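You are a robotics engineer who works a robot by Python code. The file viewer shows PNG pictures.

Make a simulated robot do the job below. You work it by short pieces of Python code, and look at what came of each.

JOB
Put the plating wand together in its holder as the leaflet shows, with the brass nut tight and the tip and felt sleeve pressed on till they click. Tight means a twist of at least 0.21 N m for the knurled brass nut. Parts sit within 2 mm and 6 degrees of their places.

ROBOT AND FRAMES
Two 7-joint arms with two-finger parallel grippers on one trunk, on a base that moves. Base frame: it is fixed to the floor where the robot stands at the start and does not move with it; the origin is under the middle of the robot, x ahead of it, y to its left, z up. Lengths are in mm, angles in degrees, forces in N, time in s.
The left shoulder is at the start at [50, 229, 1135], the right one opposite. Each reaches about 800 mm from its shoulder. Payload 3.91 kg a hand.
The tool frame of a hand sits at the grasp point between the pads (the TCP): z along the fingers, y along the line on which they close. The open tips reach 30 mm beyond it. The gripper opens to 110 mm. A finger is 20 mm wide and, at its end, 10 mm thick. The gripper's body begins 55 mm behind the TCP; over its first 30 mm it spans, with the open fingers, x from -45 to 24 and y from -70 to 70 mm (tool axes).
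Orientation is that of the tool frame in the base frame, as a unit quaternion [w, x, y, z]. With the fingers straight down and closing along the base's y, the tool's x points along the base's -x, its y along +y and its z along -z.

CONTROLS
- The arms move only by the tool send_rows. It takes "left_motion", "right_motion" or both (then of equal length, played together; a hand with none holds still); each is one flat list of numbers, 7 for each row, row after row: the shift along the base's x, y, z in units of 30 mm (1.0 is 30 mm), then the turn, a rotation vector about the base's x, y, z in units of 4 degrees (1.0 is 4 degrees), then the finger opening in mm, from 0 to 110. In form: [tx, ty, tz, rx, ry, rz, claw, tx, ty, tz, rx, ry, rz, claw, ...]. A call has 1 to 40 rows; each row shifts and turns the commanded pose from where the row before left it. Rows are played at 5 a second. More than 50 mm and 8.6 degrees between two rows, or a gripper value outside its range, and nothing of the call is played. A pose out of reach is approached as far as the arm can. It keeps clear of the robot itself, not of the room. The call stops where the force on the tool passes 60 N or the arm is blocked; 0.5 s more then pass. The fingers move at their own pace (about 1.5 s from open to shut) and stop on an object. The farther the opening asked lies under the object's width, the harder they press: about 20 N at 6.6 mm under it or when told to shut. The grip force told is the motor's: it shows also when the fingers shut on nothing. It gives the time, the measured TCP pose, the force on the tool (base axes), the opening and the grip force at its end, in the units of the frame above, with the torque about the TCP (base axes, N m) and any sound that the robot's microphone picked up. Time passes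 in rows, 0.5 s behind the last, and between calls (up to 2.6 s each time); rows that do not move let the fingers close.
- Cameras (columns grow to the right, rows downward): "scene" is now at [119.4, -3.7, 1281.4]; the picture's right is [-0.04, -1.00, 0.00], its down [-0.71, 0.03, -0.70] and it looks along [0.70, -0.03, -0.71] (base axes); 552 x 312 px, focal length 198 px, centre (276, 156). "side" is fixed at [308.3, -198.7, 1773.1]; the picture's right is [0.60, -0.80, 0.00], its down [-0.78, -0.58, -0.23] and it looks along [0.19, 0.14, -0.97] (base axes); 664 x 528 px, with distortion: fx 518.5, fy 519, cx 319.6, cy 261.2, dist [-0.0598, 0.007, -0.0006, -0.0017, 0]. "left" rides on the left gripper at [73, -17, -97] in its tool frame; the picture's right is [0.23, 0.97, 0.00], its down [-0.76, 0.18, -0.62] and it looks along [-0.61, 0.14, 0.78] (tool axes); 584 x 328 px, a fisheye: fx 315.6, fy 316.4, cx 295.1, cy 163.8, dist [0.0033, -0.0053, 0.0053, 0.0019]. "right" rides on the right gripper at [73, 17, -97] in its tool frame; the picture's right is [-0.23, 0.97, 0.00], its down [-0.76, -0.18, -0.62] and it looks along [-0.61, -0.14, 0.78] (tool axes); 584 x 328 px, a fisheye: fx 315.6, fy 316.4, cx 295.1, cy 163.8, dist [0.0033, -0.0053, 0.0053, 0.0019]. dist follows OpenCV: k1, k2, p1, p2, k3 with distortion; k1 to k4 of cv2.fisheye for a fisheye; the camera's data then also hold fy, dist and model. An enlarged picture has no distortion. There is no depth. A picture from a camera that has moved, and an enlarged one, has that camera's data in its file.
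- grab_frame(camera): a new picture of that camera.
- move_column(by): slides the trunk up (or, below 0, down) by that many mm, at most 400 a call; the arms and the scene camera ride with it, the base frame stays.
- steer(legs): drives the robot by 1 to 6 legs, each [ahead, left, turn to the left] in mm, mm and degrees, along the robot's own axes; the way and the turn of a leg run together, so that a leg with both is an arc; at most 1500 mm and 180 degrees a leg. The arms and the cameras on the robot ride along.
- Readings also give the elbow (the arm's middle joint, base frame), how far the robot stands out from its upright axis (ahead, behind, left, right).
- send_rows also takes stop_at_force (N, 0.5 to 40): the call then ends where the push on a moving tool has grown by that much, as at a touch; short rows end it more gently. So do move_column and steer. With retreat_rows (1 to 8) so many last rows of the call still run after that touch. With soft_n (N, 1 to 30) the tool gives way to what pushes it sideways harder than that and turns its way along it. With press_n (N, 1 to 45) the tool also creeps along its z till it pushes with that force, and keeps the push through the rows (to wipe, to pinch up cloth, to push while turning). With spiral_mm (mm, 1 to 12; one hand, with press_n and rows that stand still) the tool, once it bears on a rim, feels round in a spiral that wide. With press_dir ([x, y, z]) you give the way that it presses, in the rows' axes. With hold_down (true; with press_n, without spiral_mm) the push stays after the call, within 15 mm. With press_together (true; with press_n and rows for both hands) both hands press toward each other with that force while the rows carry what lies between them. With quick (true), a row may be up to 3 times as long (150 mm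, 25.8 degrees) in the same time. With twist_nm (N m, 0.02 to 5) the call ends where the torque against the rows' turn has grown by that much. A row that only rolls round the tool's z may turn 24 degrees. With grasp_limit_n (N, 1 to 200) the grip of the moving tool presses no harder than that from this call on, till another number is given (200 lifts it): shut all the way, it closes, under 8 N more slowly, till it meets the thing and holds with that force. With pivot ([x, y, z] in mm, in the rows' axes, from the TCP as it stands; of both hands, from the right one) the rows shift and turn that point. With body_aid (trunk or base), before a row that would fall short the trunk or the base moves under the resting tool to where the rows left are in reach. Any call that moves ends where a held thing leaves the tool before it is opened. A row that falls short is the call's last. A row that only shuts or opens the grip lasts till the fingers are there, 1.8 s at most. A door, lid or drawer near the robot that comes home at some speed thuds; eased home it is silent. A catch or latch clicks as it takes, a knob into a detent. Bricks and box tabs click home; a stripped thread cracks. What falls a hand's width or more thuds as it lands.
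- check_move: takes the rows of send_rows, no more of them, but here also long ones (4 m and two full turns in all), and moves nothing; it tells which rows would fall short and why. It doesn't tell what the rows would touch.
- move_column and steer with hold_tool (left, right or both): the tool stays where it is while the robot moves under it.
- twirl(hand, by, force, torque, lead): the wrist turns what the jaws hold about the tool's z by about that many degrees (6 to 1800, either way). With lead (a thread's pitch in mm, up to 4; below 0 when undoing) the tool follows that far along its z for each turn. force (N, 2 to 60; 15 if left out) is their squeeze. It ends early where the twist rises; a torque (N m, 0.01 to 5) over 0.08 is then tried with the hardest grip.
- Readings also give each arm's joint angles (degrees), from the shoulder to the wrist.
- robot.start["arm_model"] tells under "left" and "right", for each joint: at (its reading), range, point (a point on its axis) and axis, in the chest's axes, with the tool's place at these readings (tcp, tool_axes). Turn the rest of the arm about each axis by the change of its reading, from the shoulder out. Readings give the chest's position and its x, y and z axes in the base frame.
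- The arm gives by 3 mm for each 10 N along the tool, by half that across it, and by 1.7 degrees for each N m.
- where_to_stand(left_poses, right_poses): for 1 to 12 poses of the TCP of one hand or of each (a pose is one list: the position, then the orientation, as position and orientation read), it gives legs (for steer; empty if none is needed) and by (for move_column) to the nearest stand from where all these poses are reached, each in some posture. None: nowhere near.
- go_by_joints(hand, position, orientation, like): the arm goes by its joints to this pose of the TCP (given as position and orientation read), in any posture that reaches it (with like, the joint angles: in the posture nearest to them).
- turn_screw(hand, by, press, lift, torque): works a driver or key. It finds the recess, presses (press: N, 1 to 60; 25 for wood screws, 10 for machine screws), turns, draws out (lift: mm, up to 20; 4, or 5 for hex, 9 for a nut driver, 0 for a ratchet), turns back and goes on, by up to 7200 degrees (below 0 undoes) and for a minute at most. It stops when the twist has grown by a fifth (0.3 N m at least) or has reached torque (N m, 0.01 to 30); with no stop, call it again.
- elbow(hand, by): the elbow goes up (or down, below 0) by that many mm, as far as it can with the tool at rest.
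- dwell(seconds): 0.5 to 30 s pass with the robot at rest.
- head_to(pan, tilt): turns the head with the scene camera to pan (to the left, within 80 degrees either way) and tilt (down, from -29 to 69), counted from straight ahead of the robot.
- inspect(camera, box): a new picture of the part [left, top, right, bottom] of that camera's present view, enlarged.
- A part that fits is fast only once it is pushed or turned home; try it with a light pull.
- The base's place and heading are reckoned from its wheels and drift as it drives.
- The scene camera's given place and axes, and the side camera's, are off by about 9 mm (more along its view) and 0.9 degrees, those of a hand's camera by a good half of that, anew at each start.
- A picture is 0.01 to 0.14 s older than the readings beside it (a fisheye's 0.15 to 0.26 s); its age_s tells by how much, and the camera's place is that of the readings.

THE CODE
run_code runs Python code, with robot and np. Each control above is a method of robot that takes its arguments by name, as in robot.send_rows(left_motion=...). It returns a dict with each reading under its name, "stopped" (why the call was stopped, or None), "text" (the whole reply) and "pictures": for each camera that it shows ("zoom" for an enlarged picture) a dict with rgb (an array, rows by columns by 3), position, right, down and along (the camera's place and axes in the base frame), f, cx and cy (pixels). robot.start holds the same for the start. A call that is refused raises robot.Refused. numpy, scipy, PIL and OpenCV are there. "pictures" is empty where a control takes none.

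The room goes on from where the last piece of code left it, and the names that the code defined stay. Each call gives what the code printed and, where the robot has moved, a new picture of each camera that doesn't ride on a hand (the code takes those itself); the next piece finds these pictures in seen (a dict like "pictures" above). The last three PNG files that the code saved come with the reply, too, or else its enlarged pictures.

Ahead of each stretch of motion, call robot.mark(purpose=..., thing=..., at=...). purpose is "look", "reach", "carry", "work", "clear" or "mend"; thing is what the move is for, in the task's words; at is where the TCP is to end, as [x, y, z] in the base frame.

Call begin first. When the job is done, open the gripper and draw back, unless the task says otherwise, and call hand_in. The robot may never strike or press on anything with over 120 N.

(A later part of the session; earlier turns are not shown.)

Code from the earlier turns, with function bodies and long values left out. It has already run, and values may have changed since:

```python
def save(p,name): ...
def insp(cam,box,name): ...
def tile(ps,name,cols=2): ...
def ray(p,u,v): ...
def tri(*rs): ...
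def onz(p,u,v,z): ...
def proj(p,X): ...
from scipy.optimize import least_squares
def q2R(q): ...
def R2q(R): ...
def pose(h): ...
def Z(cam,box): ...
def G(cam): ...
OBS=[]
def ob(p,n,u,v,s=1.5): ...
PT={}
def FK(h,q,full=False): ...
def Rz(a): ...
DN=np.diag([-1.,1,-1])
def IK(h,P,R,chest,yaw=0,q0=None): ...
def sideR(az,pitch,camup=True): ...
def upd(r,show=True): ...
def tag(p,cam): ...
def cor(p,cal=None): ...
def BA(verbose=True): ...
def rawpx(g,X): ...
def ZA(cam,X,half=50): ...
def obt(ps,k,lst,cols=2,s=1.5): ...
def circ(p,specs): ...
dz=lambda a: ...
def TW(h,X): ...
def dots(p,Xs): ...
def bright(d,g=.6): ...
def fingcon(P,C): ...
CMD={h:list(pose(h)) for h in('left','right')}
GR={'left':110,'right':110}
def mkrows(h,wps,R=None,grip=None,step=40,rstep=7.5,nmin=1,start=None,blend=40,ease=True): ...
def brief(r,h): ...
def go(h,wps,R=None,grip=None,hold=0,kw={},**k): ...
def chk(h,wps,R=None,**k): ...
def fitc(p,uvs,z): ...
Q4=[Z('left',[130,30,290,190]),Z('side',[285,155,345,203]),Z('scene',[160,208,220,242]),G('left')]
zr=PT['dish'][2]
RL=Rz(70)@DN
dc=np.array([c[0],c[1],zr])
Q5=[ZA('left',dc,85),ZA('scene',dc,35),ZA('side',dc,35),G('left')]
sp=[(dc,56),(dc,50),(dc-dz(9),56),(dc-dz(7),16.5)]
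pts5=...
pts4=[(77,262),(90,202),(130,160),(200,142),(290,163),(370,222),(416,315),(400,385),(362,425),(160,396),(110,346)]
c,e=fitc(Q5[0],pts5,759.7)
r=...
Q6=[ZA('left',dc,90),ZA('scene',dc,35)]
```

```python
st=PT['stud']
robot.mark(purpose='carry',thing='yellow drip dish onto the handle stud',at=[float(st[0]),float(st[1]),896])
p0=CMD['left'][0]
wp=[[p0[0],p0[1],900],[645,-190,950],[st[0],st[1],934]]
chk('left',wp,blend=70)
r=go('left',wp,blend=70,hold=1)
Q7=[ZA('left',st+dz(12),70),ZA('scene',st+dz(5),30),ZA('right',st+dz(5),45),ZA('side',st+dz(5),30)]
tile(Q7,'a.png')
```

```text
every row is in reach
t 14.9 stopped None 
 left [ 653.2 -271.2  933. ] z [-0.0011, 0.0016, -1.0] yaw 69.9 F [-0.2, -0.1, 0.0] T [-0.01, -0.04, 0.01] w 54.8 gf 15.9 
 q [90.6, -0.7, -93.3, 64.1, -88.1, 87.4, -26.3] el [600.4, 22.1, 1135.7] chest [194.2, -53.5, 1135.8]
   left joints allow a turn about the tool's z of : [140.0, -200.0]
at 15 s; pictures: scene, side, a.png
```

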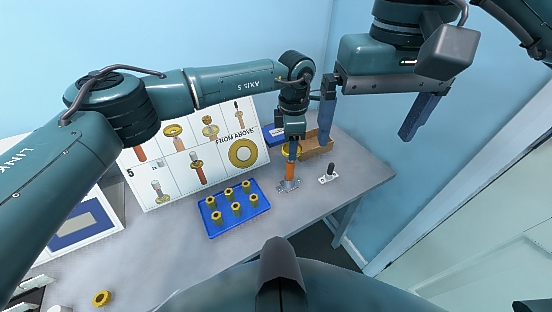

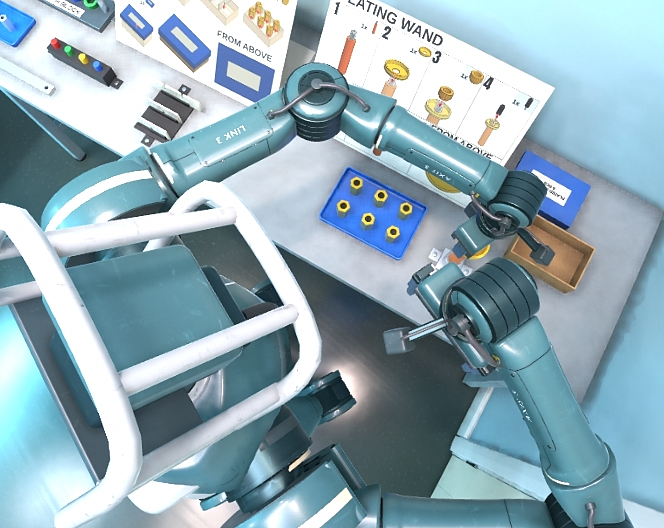

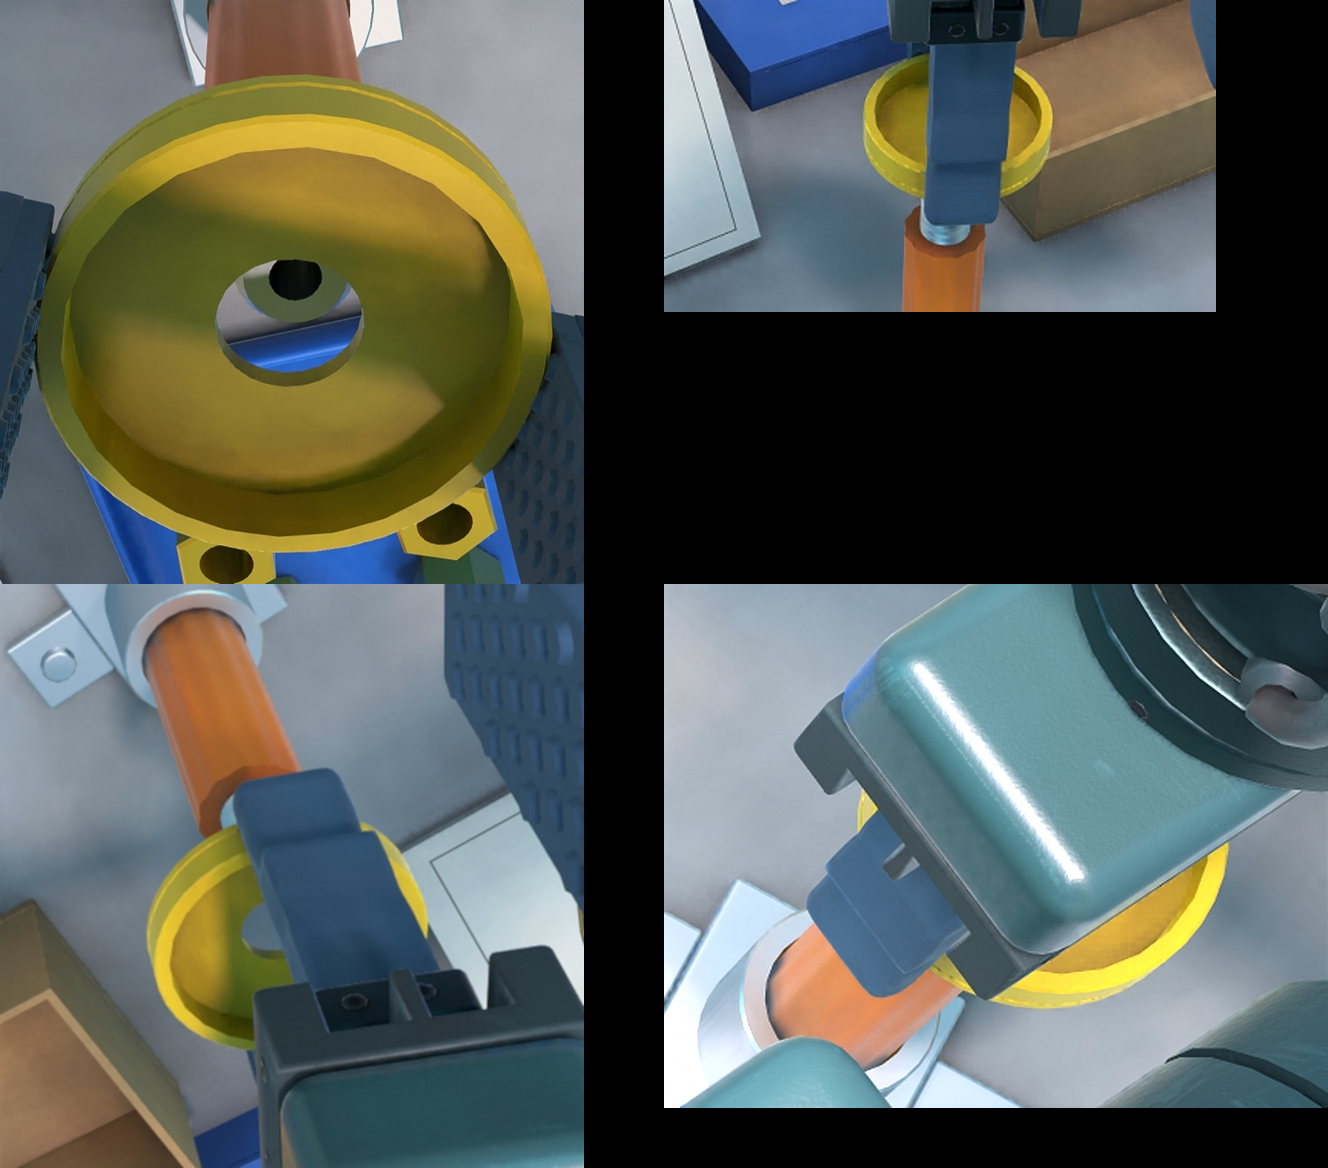

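```python
obt(Q7,0,[('stud',295.3,278),('h6',444.5,523),('h3',226.5,564.5)])
BA(['stud','nut','s1','tip','sl'])
def fit3(views,x0):
    qs=[(cor(p),uv) for p,uv in views]
    def f(x): return np.array([np.linalg.norm(onz(q,u,v,x[2])[:2]-x[:2])-x[3]/2 for q,uvs in qs for u,v in uvs])
    s=least_squares(f,x0);return s.x,np.abs(s.fun).max().round(2)
rimL=[(37,335),(60,245),(125,170),(210,127),(300,114),(400,130),(480,180),(535,255),(552,335),(522,430),(450,505),(370,540),(290,551),(190,535),(110,487),(58,418)]
rimS=[(u-664,v) for u,v in[(863,120),(872,88),(900,62),(1025,68),(1045,90),(1053,120),(1045,150),(1020,172),(875,150),(900,170)]]
rimR=[(u,v-584) for u,v in[(155,955),(165,905),(200,868),(168,1000),(205,1035),(427,925),(415,885)]]
st=PT['stud']
x,e=fit3([(Q7[0],rimL),(Q7[1],rimS),(Q7[2],rimR)],[653,-271,911,56]);print(x,e,'stud',st,onz(cor(Q7[0]),295.3,278,st[2]))
print(fitc(Q7[0],rimL,911.3),onz(cor(Q7[0]),289.5,322,904.5))
sp=[(x[:3],x[3]),(st,6),(st-dz(24),26),(st-dz(24),14.5)]
tile([circ(p,sp) for p in Q7[:3]],'a.png')
```

```text
side [-0.53 -3.42  1.15  0.24  0.3  -0.2 ] [3.85 3.23 1.76 0.17 0.22 0.1 ]
scene [-4.25  4.97 -5.91  0.04 -0.04  1.41] [0.67 0.66 0.55 0.08 0.08 0.04]
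left [-1.12 -5.06  5.3   0.16  0.05 -0.1 ] [0.34 0.29 0.61 0.08 0.08 0.06]
right [-0.36  3.07 -0.25 -0.04 -0.38 -0.22] [0.33 0.27 0.64 0.06 0.07 0.06]
drift [-0.94 -1.98  0.72 -0.02 -0.02 -0.03] [0.52 0.65 0.37 0.03 0.03 0.06]
nut [525.36 239.25 770.44] [0.36 0.69 0.86]
s1 [ 647.9  -234.17  755.65] [0.49 0.42 0.95]
sl [525.49 312.96 787.43] [1.05 1.41 2.23]
stud [ 651.66 -269.59  890.34] [0.25 0.28 0.68]
tip [ 627.61 -404.16  819.02] [0.91 0.74 1.41]
rms 0.6453203802368654 [(7, 'right', 'nut', array([-1.5,  2.6])), (15, 'left', 's1', array([-2.1, -1.2]))]
[ 652.19 -272.24  912.78   56.51] 1.65 stud [ 651.66 -269.59  890.34] [ 651.98 -269.3   890.34]
(array([ 652.66, -270.88,   56.59]), np.float64(0.34)) [ 652.85 -271.72  904.5 ]
at 15 s; pictures: a.png
```

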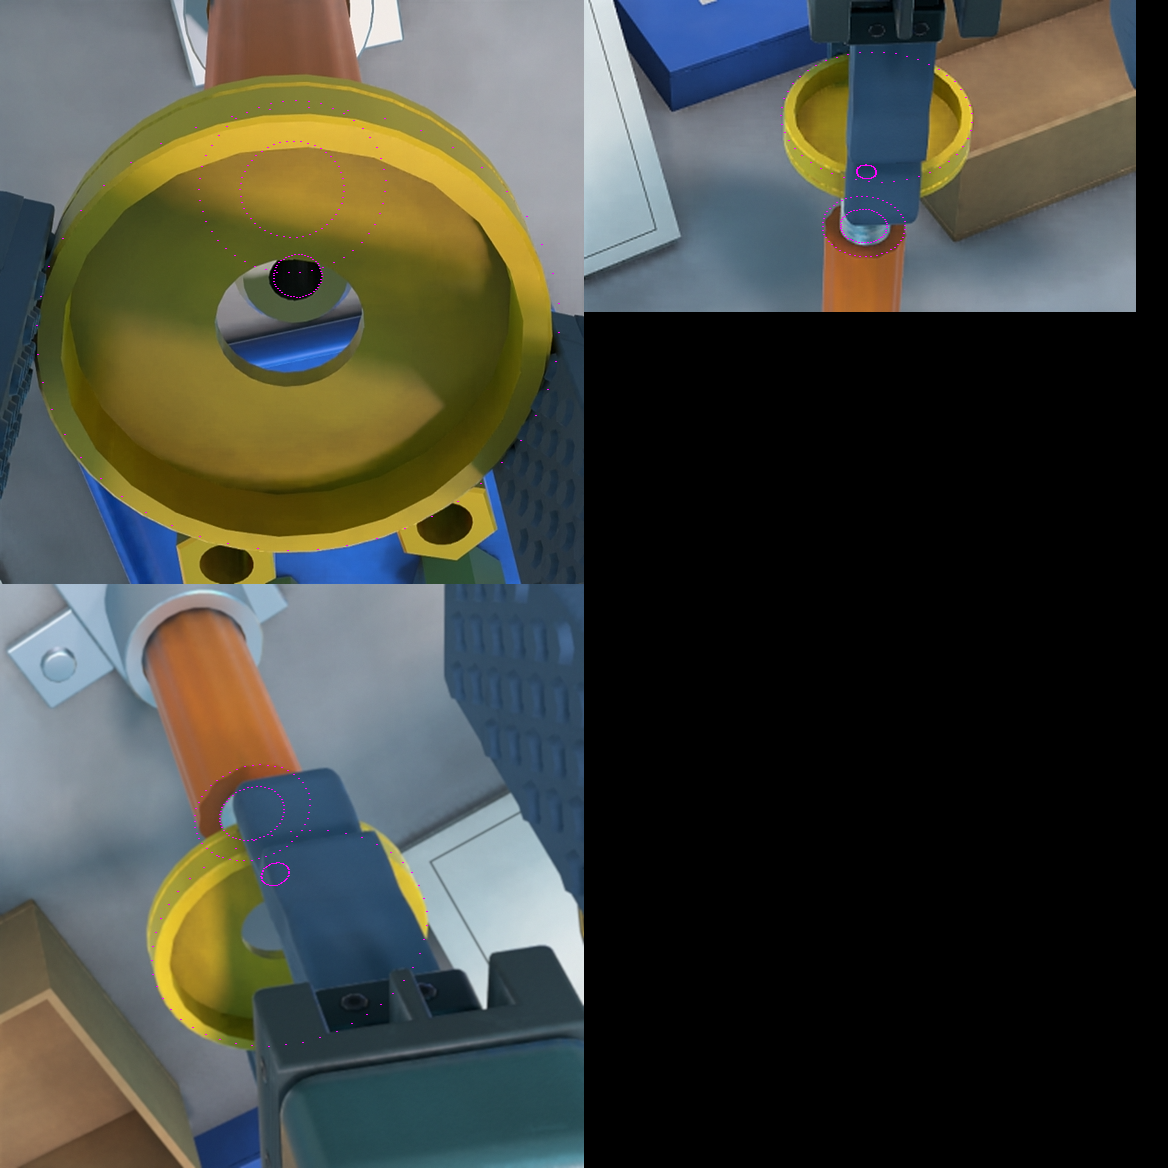

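```python
p0=CMD['left'][0];xy=p0[:2]+[-.7,2.3]
r=go('left',[[*xy,927],[*xy,895.5]],step=6,blend=3,kw=dict(stop_at_force=3))
Q8=[ZA('left',st-dz(15),80),ZA('scene',st-dz(15),30),ZA('right',st-dz(15),45)]
tile(Q8,'a.png')
```

```text
t 17.1 stopped None 
 left [ 654.1 -268.2  894.8] z [-0.0011, 0.0016, -1.0] yaw 70.0 F [-0.6, -0.1, 1.4] T [0.0, 0.0, 0.01] w 54.8 gf 15.7 
 q [87.2, -0.5, -95.4, 64.2, -90.2, 84.0, -26.3] el [600.5, 25.7, 1115.4] chest [194.0, -53.6, 1135.9]
   left joints allow a turn about the tool's z of : [140.0, -200.0]
at 17 s; pictures: scene, side, a.png
```

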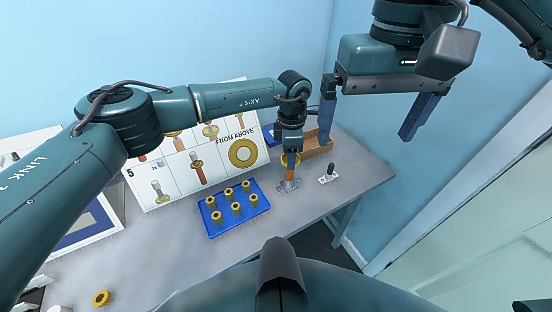

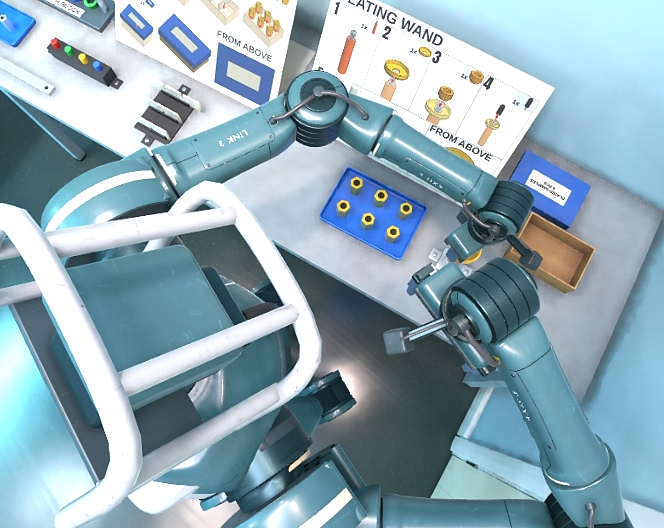

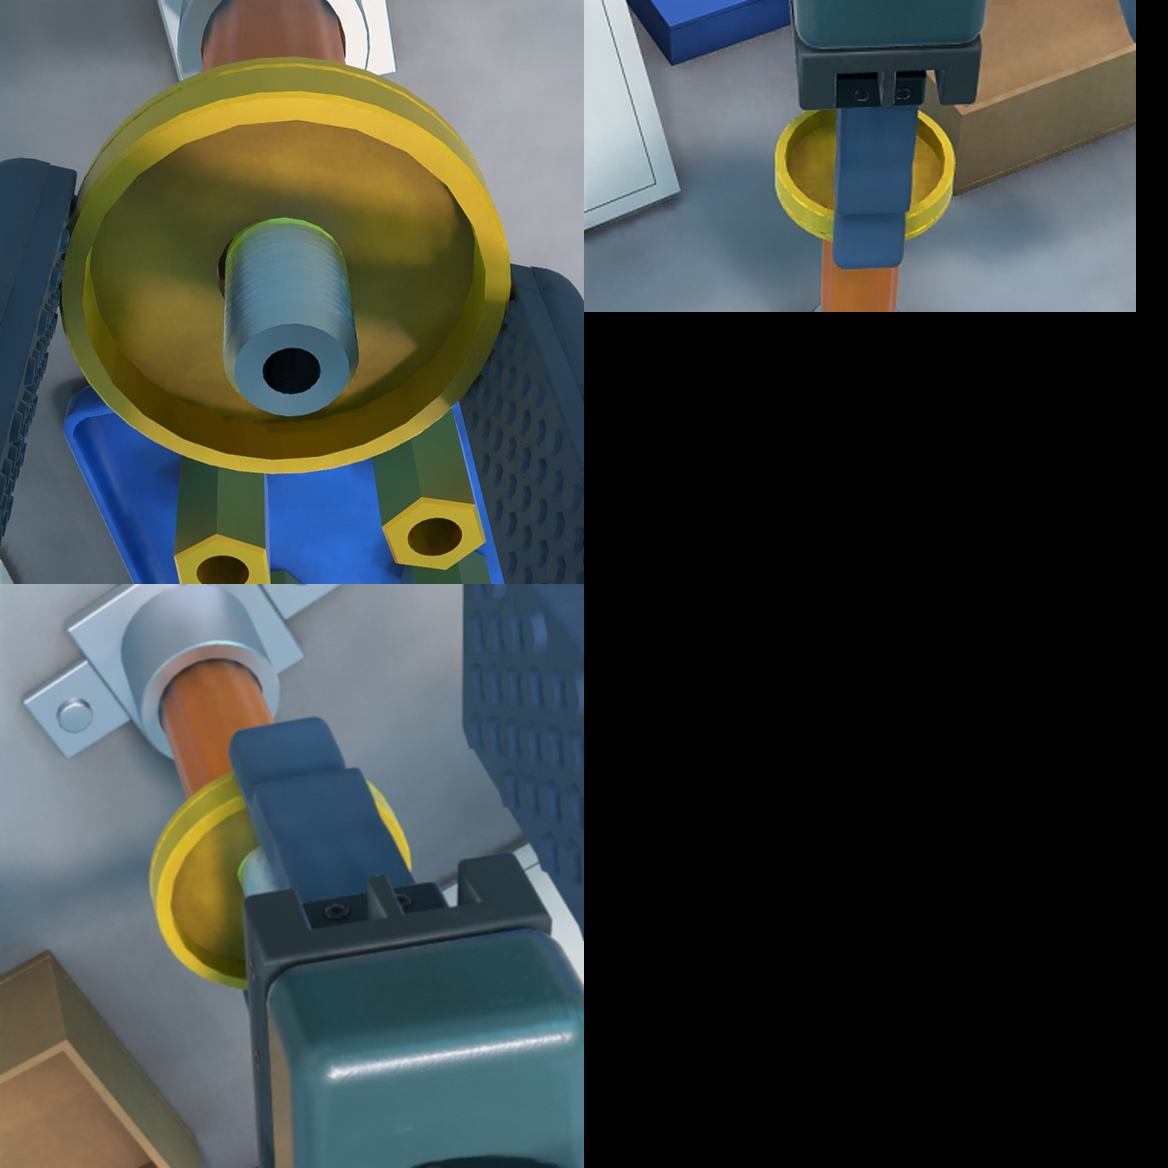

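```python
q=cor(Q8[0]);print('stud now',onz(q,291.5,370.5,st[2]),'h6',onz(q,435,536.5,PT['h6'][2]),PT['h6'],'h3',onz(q,222.5,574,PT['h3'][2]),PT['h3'])
print(fitc(Q8[0],[(62,285),(90,190),(160,121),(290,91),(400,115),(475,180),(510,280),(485,365),(410,440),(285,473),(170,448),(90,375)],873.1))
print(r['text'])
sp=[(st,6),(st,12),(st-dz(21),14.5)]
tile([circ(p,sp) for p in Q8[:1]],'a.png')
```

```text
stud now [ 651.61 -270.25  890.34] h6 [ 622.6  -140.91  793.73] [ 623.79 -141.7   793.73] h3 [ 678.37 -133.38  793.83] [ 679.35 -134.09  793.83]
(array([ 652.08, -267.64,   57.02]), np.float64(0.53))
clock: 17.1
left_position: [654.1, -268.2, 894.8]
left_orientation: [0.0, -0.574, 0.819, 0.001]
left_force: [-0.6, -0.1, 1.4]
left_wrist_torque: [0.0, 0.0, 0.01]
left_gripper_width: 54.8
left_grasp_force: 15.7
left_joint angles: [87.2, -0.5, -95.4, 64.2, -90.2, 84.0, -26.3]
left_elbow: [600.5, 25.7, 1115.4]
right_position: [457.1, -286.5, 1121.6]
right_orientation: [0.0, 0.165, 0.986, 0.0]
right_force: [-0.4, 0.1, 0.2]
right_wrist_torque: [-0.02, 0.0, -0.01]
right_gripper_width: 110.0
right_grasp_force: 0.0
right_joint angles: [97.1, 37.4, -60.9, 119.9, -66.7, 115.2, -90.7]
right_elbow: [351.3, -533.3, 1177.4]
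left joints allow a turn about the tool's z of: [140.0, -200.0]
trunk travel left (down, up): [-355.0, 148.0]
robot x, y, heading: [195.1, -51.0, -18.9]
stands out: [561.0, 295.0, 295.0, 473.0]
chest position: [194.0, -53.6, 1135.9]
chest axes: [[0.9458, -0.3247, 0.0002], [0.3247, 0.9458, 0.0], [-0.0001, 0.0001, 1.0]]
head pan, tilt: [-2.3, 45.2]
at 17 s; pictures: a.png
```

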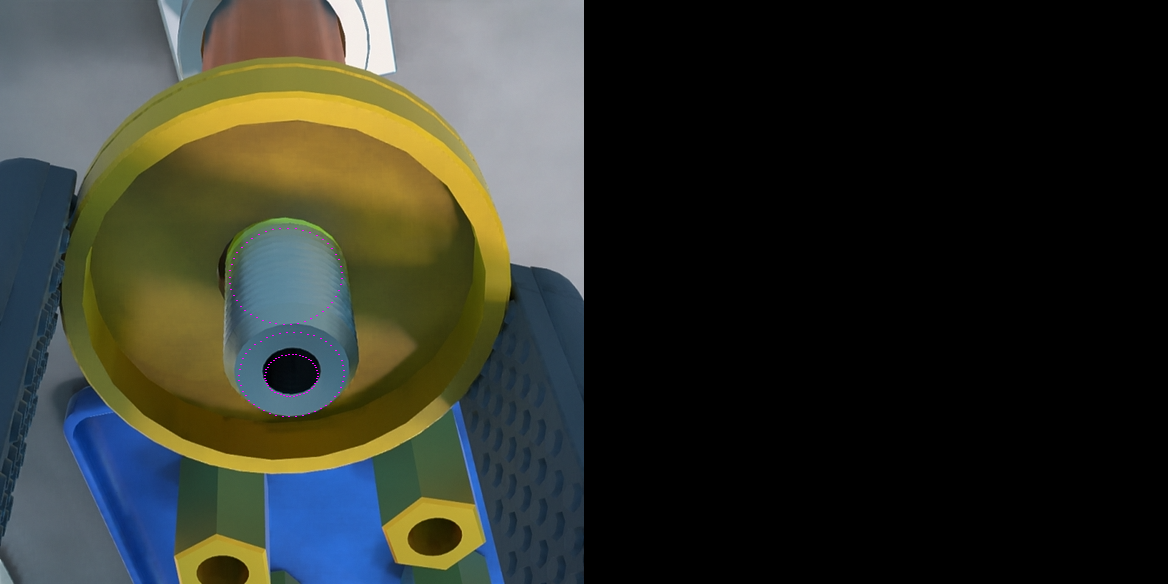

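```python
def grip(h,w,**kw):
    r=upd(robot.send_rows(**{h+'_motion':[0,0,0,0,0,0,w]},**kw),False);GR[h]=w;brief(r,h);return r
p0=CMD['left'][0];n=PT['nut']
robot.mark(purpose='clear',thing='yellow drip dish',at=[float(p0[0]),float(p0[1]),950])
grip('left',66)
robot.mark(purpose='reach',thing='knurled brass nut',at=[float(n[0]),float(n[1]),791])
rows=mkrows('left',[[p0[0],p0[1],975],[n[0]+10,n[1]-40,900],[n[0],n[1],818]],blend=45)
for i in range(6,len(rows)//7): rows[7*i+6]=46
r=upd(robot.send_rows(left_motion=rows+[0,0,0,0,0,0,46]),False);GR['left']=46;CMD['left'][0]=np.array([n[0],n[1],818]);brief(r,'left')
Q9=[ZA('left',n,55),ZA('scene',n,30),ZA('scene',st-dz(20),30),ZA('right',st-dz(20),45),ZA('left',PT['sl'],55)]
sp=[(n,29),(n,16),(st,6),(st-dz(15),56),(st-dz(24),56),(PT['sl'],23)]
tile([circ(p,sp) for p in Q9],'a.png')
```

```text
t 17.8 stopped None 
 left [ 652.5 -269.   895.1] z [-0.0011, 0.0016, -1.0] yaw 70.0 F [-0.1, 0.0, -0.2] T [0.02, -0.01, 0.02] w 65.6 gf 0.0 
 q [87.1, -0.5, -95.5, 64.2, -90.3, 83.9, -26.2] el [602.6, 25.3, 1119.4] chest [194.1, -53.6, 1135.8]
   left_mean force : [-0.14, -0.14, 0.96]
   right_mean force : [-0.03, -0.15, -0.45]
   left joints allow a turn about the tool's z of : [140.0, -200.0]
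t 22.3 stopped None 
 left [525.6 239.4 817.4] z [-0.0028, 0.0005, -1.0] yaw 70.0 F [0.3, -0.4, 0.2] T [0.04, 0.01, 0.03] w 45.8 gf 0.1 
 q [81.1, 103.7, -115.0, 136.4, -114.2, 66.0, -53.7] el [361.8, 456.0, 1140.2] chest [193.4, -52.9, 1137.2]
   left joints allow a turn about the tool's z of : [120.0, -230.0]
at 22 s; pictures: scene, side, a.png
```

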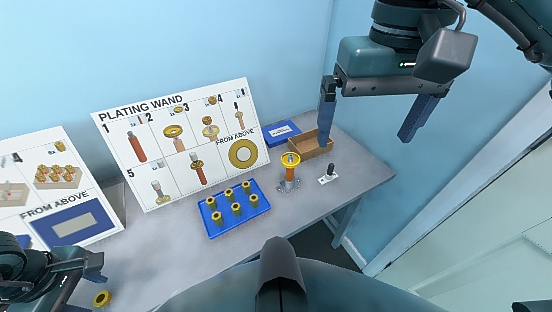

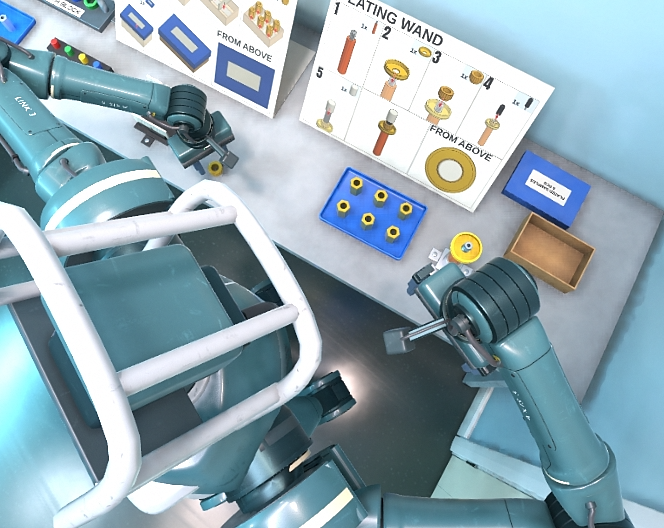

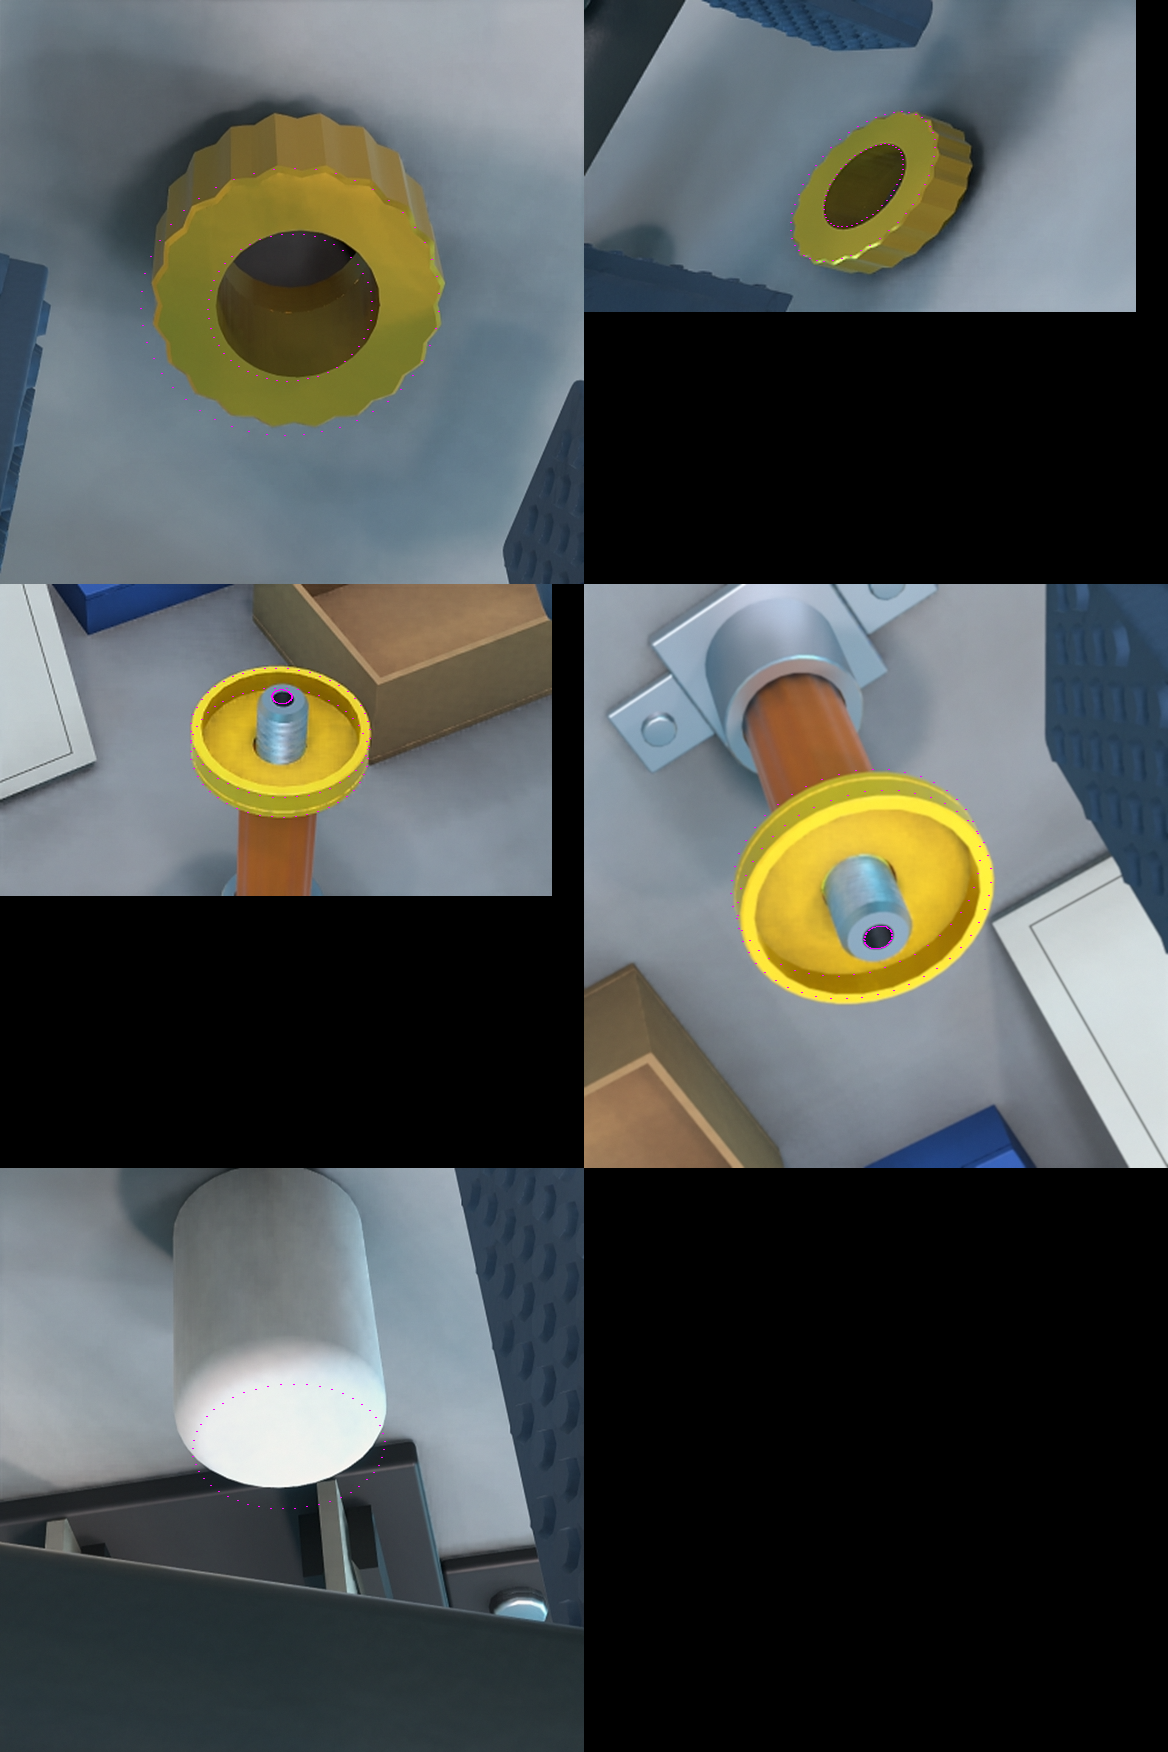

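```python
obt(Q9,0,[('nut',298,304)],s=3);obt(Q9,4,[('sl',281,1425)],s=6)
BA(['nut','sl','stud','s1'])
n=PT['nut'];nn=onz(cor(Q9[0]),298,304,n[2]);print(nn)
off=nn[:2]-pose('left')[0][:2];xy=CMD['left'][0][:2]+off;print(off)
r=go('left',[[*xy,810],[*xy,790.8]],step=9,blend=4)
r=grip('left',20)
Q10=[ZA('left',n,65),ZA('scene',n,35)]
tile(Q10,'a.png')
```

```text
side [-0.72 -2.93  1.13  0.21  0.27 -0.19] [3.85 3.21 1.76 0.17 0.22 0.1 ]
scene [-4.17  5.32 -5.94  0.1  -0.04  1.37] [0.65 0.64 0.54 0.07 0.07 0.04]
left [-0.88 -5.2   5.08  0.17  0.01 -0.15] [0.32 0.25 0.59 0.07 0.08 0.06]
right [-0.18  3.14 -0.29 -0.   -0.43 -0.24] [0.32 0.27 0.63 0.05 0.06 0.06]
drift [-1.15 -2.43  0.49 -0.02 -0.01 -0.  ] [0.5  0.62 0.35 0.03 0.03 0.06]
nut [524.95 238.66 770.73] [0.26 0.52 0.84]
s1 [ 647.98 -234.33  756.01] [0.49 0.41 0.91]
sl [526.18 313.94 784.23] [0.6  1.1  1.44]
stud [ 651.71 -269.73  890.58] [0.24 0.27 0.66]
rms 0.6687603375169074 [(3, 'right', 'sl', array([-2.2,  1.4])), (7, 'right', 'nut', array([-1.4,  2.6])), (15, 'left', 's1', array([-2.2, -1.3]))]
[524.56 238.56 770.73]
[-1.04 -0.84]
t 23.6 stopped None 
 left [525.  238.4 791.6] z [-0.0028, 0.0005, -1.0] yaw 70.0 F [-0.1, -0.4, -0.3] T [-0.02, 0.01, 0.0] w 45.8 gf 0.1 
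 q [78.4, 100.0, -118.4, 133.6, -118.3, 61.0, -50.6] el [381.4, 451.0, 1135.0] chest [193.3, -52.9, 1137.2]
   left joints allow a turn about the tool's z of : [120.0, -230.0]
t 24.3 stopped None 
 left [525.  238.3 791.5] z [-0.0028, 0.0005, -1.0] yaw 70.0 F [-0.3, 0.0, 1.6] T [0.03, 0.0, -0.01] w 28.7 gf 18.0 
 q [78.4, 100.0, -118.4, 133.6, -118.4, 61.0, -50.6] el [381.4, 451.0, 1135.0] chest [193.4, -52.9, 1137.2]
   left_mean force : [-0.25, 0.07, -0.06]
   right_mean force : [0.1, 0.24, -0.01]
   left joints allow a turn about the tool's z of : [120.0, -230.0]
at 24 s; pictures: scene, side, a.png
```

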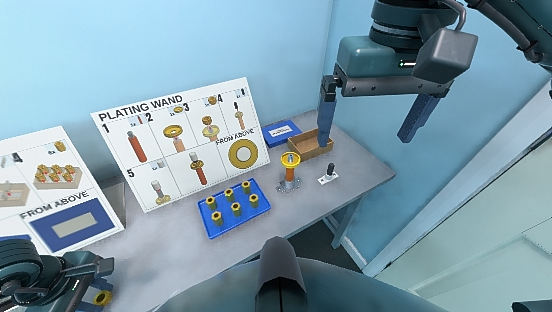

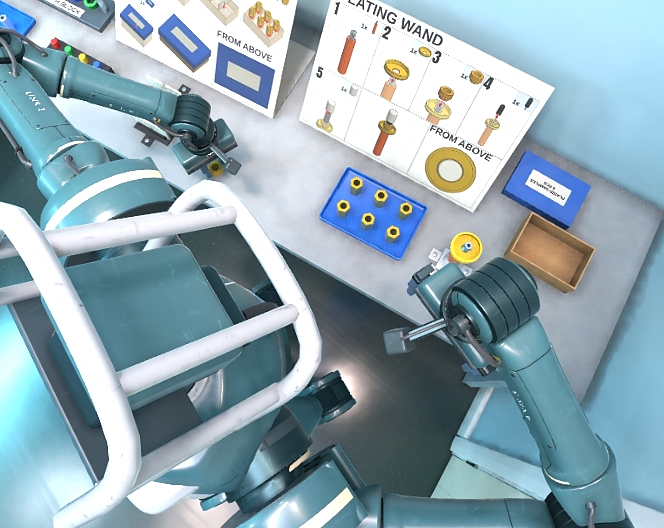

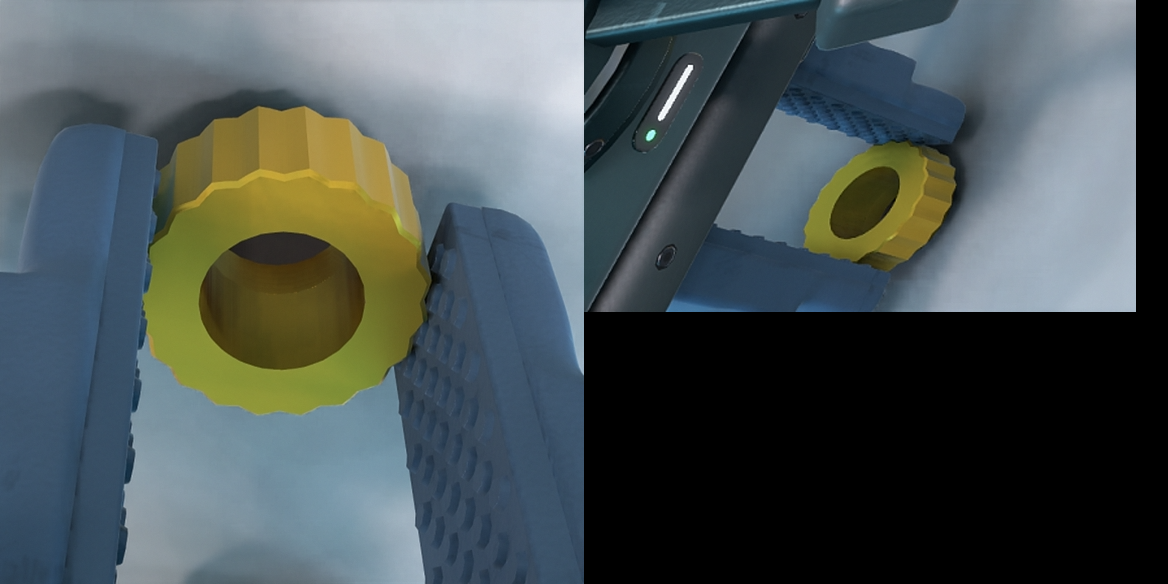

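```python
st=PT['stud'];p0=CMD['left'][0]
robot.mark(purpose='carry',thing='knurled brass nut onto the stud',at=[float(st[0]),float(st[1]),930])
RL=Rz(153)@DN
wp=[[p0[0],p0[1],880],[640,-200,960],[st[0],st[1],942]]
chk('left',wp,RL,blend=60)
r=go('left',wp,RL,blend=60,hold=1)
Q11=[ZA('left',st+dz(20),65),ZA('scene',st+dz(10),22),ZA('right',st+dz(10),35),ZA('right',st-dz(75),35)]
tile(Q11,'a.png')
```

```text
every row is in reach
t 28.9 stopped None 
 left [ 651.2 -269.1  941. ] z [0.0034, -0.0029, -1.0] yaw 152.8 F [0.5, -0.6, -1.2] T [-0.01, -0.01, 0.01] w 28.7 gf 17.7 
 q [91.9, 0.0, -93.9, 65.6, -86.7, 87.1, 57.3] el [603.4, 26.9, 1143.9] chest [192.7, -51.8, 1136.6]
   left joints allow a turn about the tool's z of : [220.0, -110.0]
at 29 s; pictures: scene, side, a.png
```

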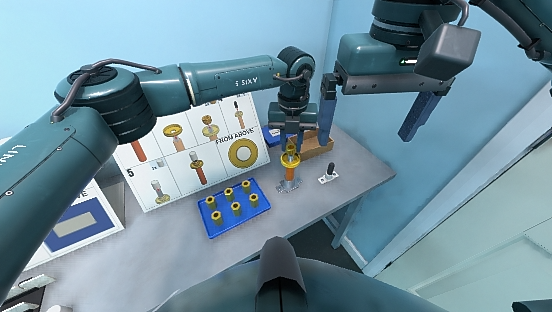

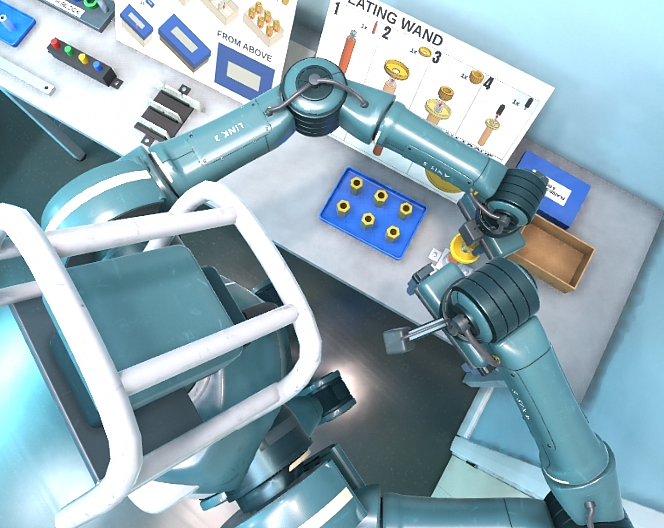

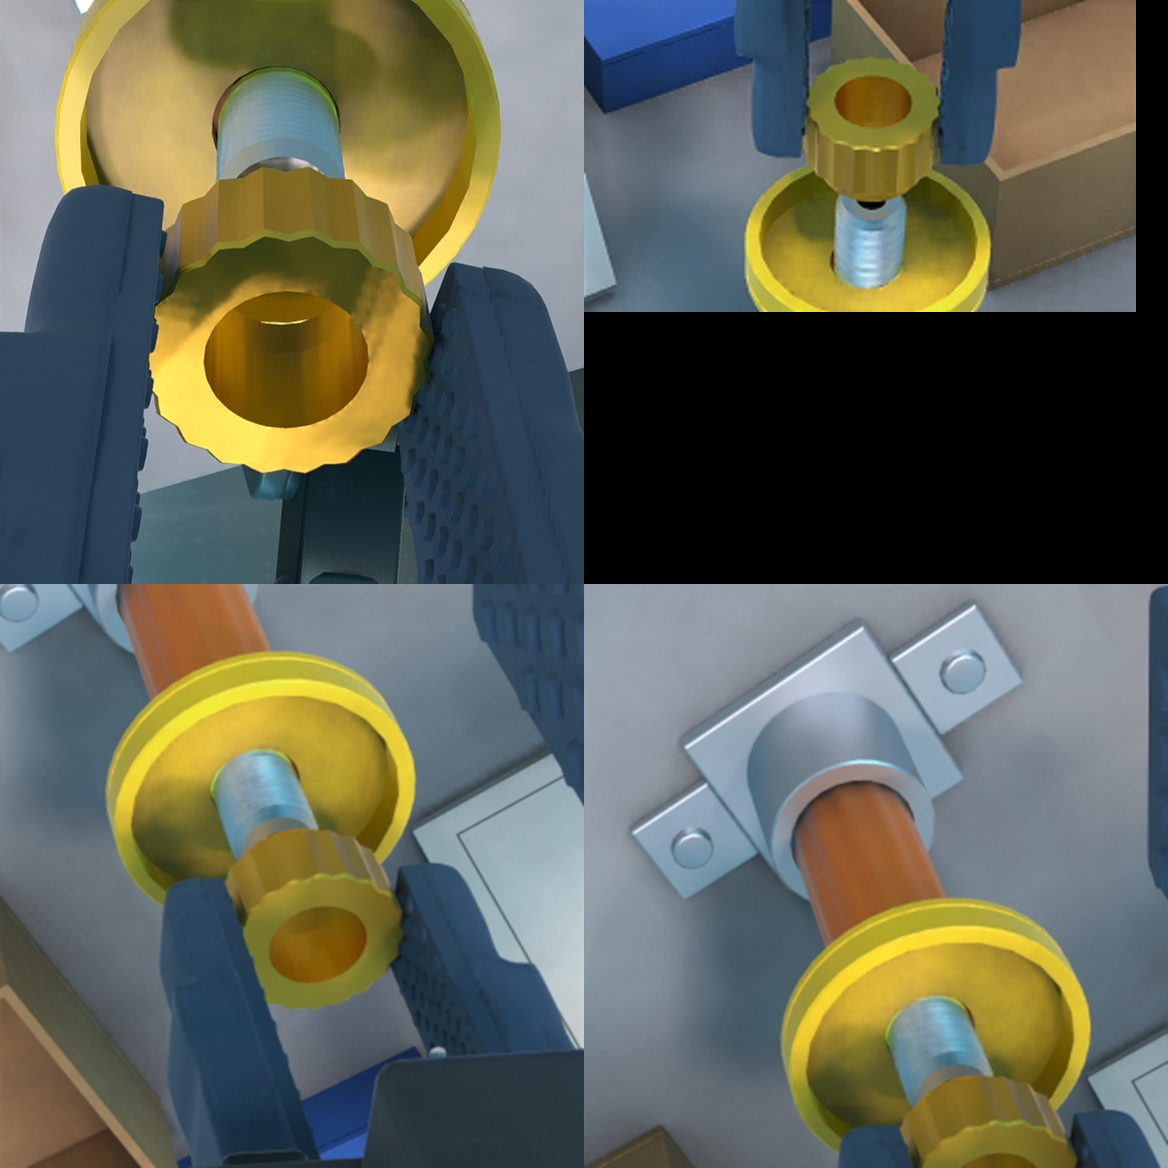

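```python
cs=[cor(p) for p in Q11]
nt,e=tri(ray(cs[0],286.5,358.5),ray(cs[1],873-584,101),ray(cs[2],318,944-584));print('nut top',nt,e)
print('L+S',tri(ray(cs[0],286.5,358.5),ray(cs[1],873-584,101)))
rl=[(55,140),(62,80),(85,20),(60,180),(501,130),(492,70),(470,20),(490,200),(455,262)]
rs=[(u-584,v) for u,v in[(745,243),(757,203),(795,170),(991,250),(980,210),(950,178),(760,282),(800,309),(975,288),(945,309)]]
x,e=fit3([(Q11[0],rl),(Q11[1],rs)],[652,-269,875,56]);print('dish rim',x,e)
print('stud by scene',onz(cs[1],871.5-584,201,st[2]),st)
sp=[(st,6.4),(st,12.5),(st-dz(2),15),(st-dz(21.5),15),(nt,16.2)]
tile([circ(p,sp) for p in Q11[:3]],'a.png')
```

```text
nut top [ 651.4 -268.8  919.9] [0.2, 0.4, 0.6]
L+S (array([ 651.3, -269.1,  919.6]), [0.1, 0.1])
dish rim [ 652.39 -269.73  876.03   55.77] 0.93
stud by scene [ 649.69 -269.22  890.58] [ 651.71 -269.73  890.58]
at 29 s; pictures: a.png
```

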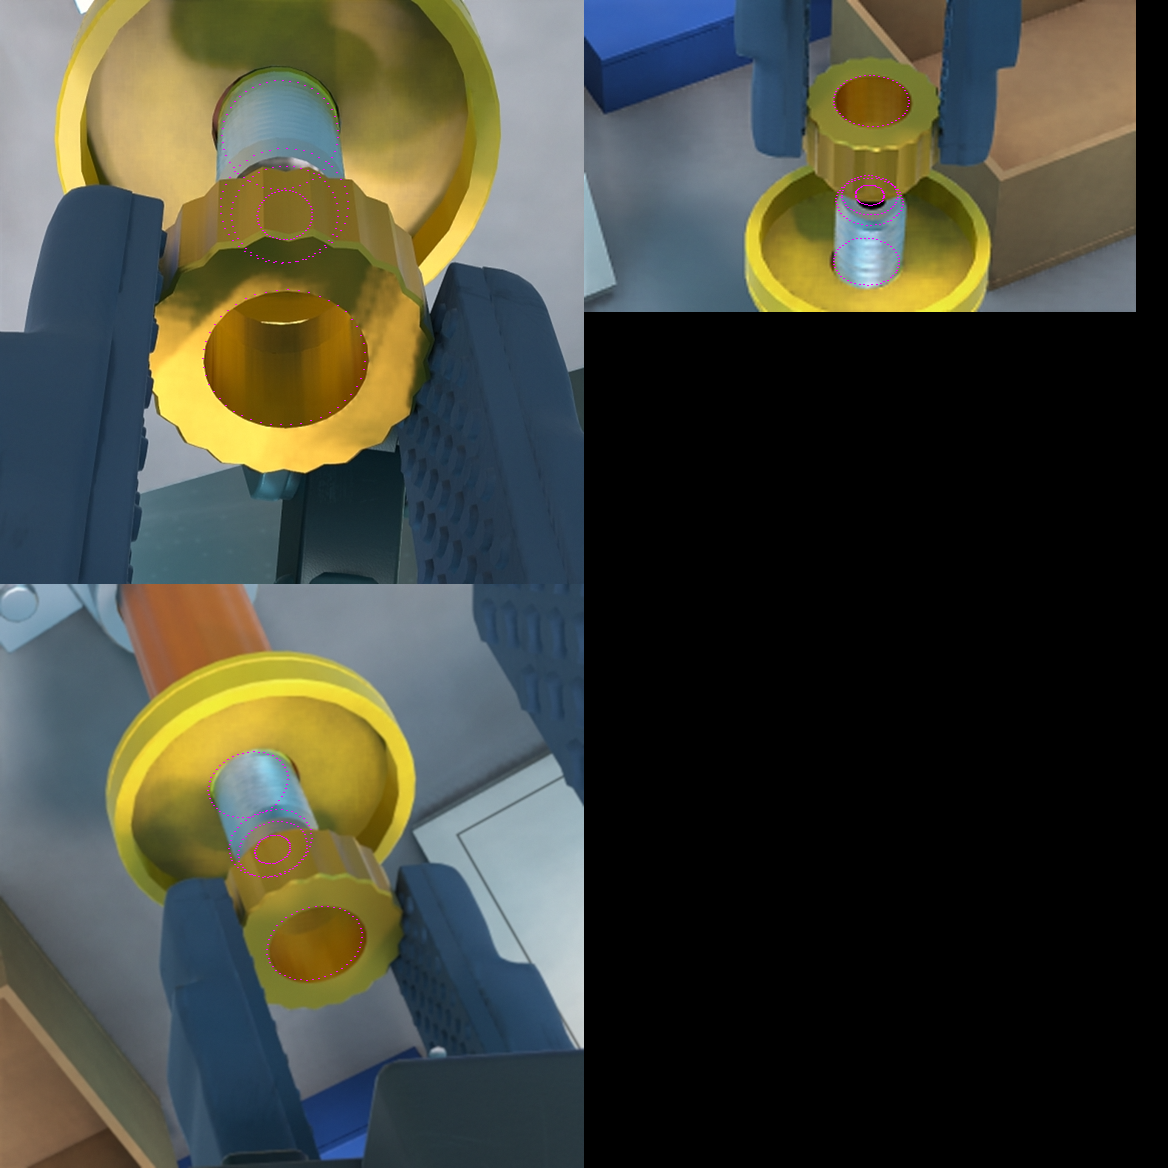

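```python
p0=CMD['left'][0];xy=p0[:2]+[.3,-.8]
r=go('left',[[*xy,937],[*xy,911]],step=3,blend=2,kw=dict(stop_at_force=3),ease=False)
def look3(zc=0):
    return [ZA('left',st+dz(zc),70),ZA('scene',st+dz(zc),22),ZA('right',st+dz(zc),35),ZA('right',st-dz(85),22)]
Q12=look3();tile(Q12,'a.png')
```

```text
t 31.7 stopped stopped in row 11 (left hand): the force on the tool changed by as much as was asked; the commanded pose now lies on the row's line, as far along as the tool got 
 left [ 652.6 -270.1  914.3] z [0.0039, -0.0009, -1.0] yaw 152.8 F [0.3, 0.8, -0.1] T [0.02, -0.03, 0.02] w 28.7 gf 17.8 
 q [89.5, -0.5, -95.4, 64.7, -88.2, 84.8, 56.8] el [599.7, 24.8, 1128.4] chest [192.6, -52.0, 1136.5]
   left joints allow a turn about the tool's z of : [220.0, -110.0]
   stopped in row 11 (left hand) : the force on the tool changed by as much as was asked; the commanded pose now lies on the row's line, as far along as the tool got
at 32 s; pictures: scene, side, a.png
```

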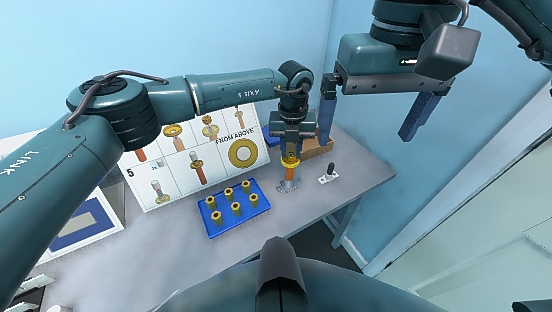

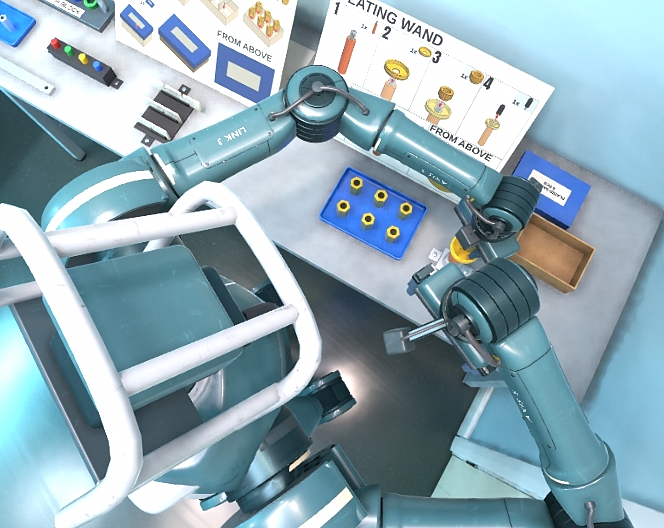

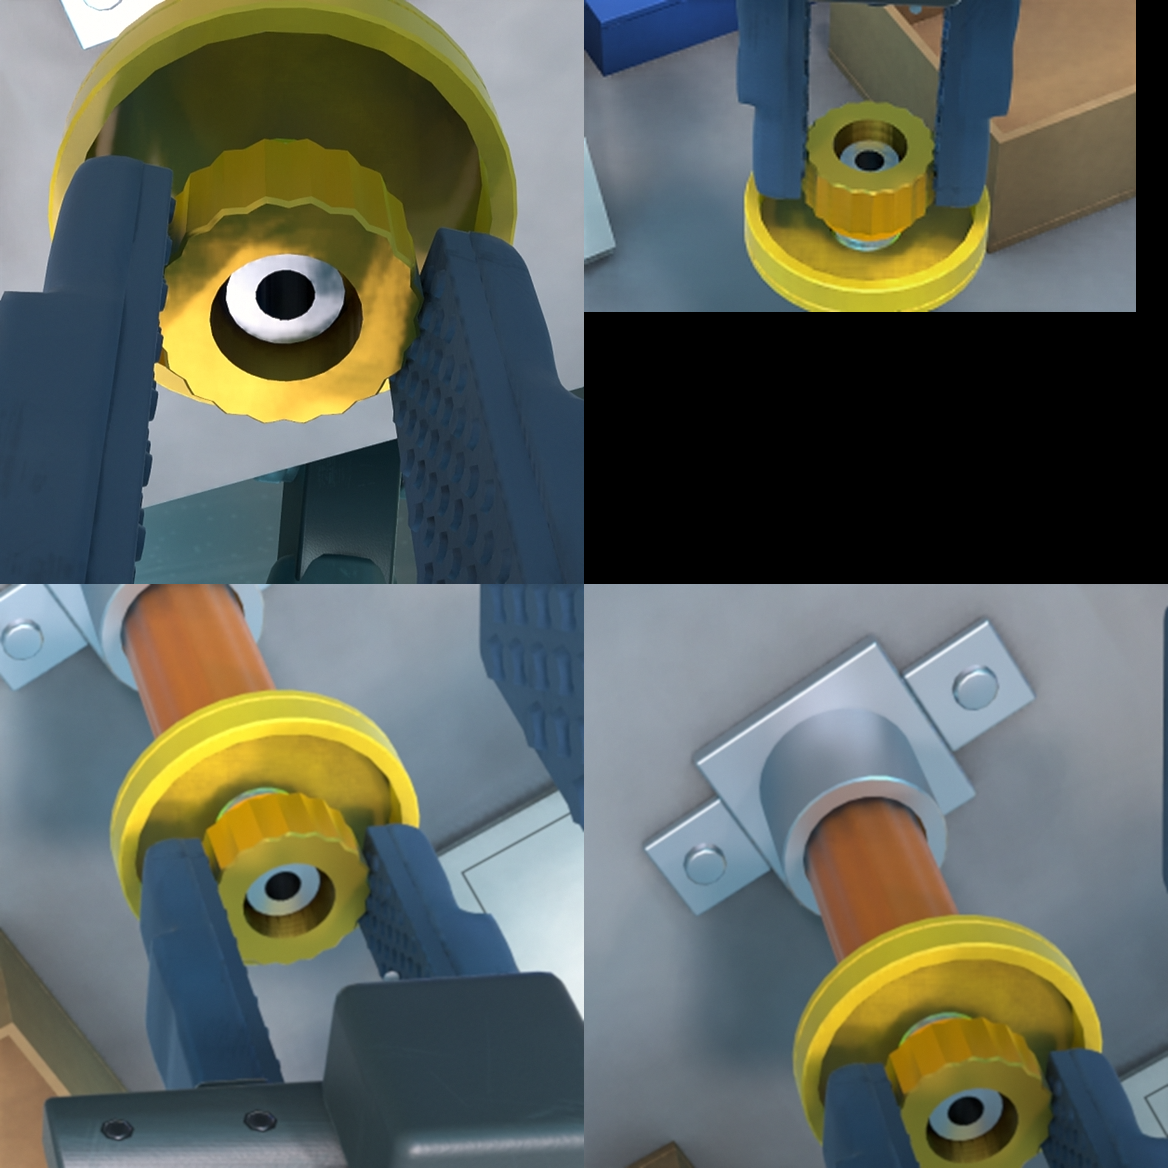

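```python
def hl(): return [ZA('right',st-dz(92),16),ZA('scene',st-dz(92),12)]
H0=hl()
p=pose('left')[0]
robot.mark(purpose='work',thing='knurled brass nut',at=[float(p[0]),float(p[1]),910])
r=upd(robot.send_rows(left_motion=[0,0,0,0,0,-15/4,20]*13,press_n=4,twist_nm=0.25),False);brief(r,'left');CMD['left']=list(pose('left'))
H1=hl();tile([bright(x) for x in H0+H1],'b.png')
Q13=look3();tile(Q13,'a.png')
```

```text
t 34.8 stopped None 
 left [ 653.5 -268.7  914.4] z [-0.0007, -0.0019, -1.0] yaw -42.1 F [-0.2, 0.6, 5.3] T [0.01, 0.03, 0.04] w 28.7 gf 17.9 
 q [88.7, -0.3, -94.2, 64.8, -89.3, 85.5, -138.1] el [604.5, 24.2, 1127.6] chest [192.4, -51.9, 1136.6]
   left joints allow a turn about the tool's z of : [30.0, -310.0]
at 35 s; pictures: scene, side, b.png, a.png
```

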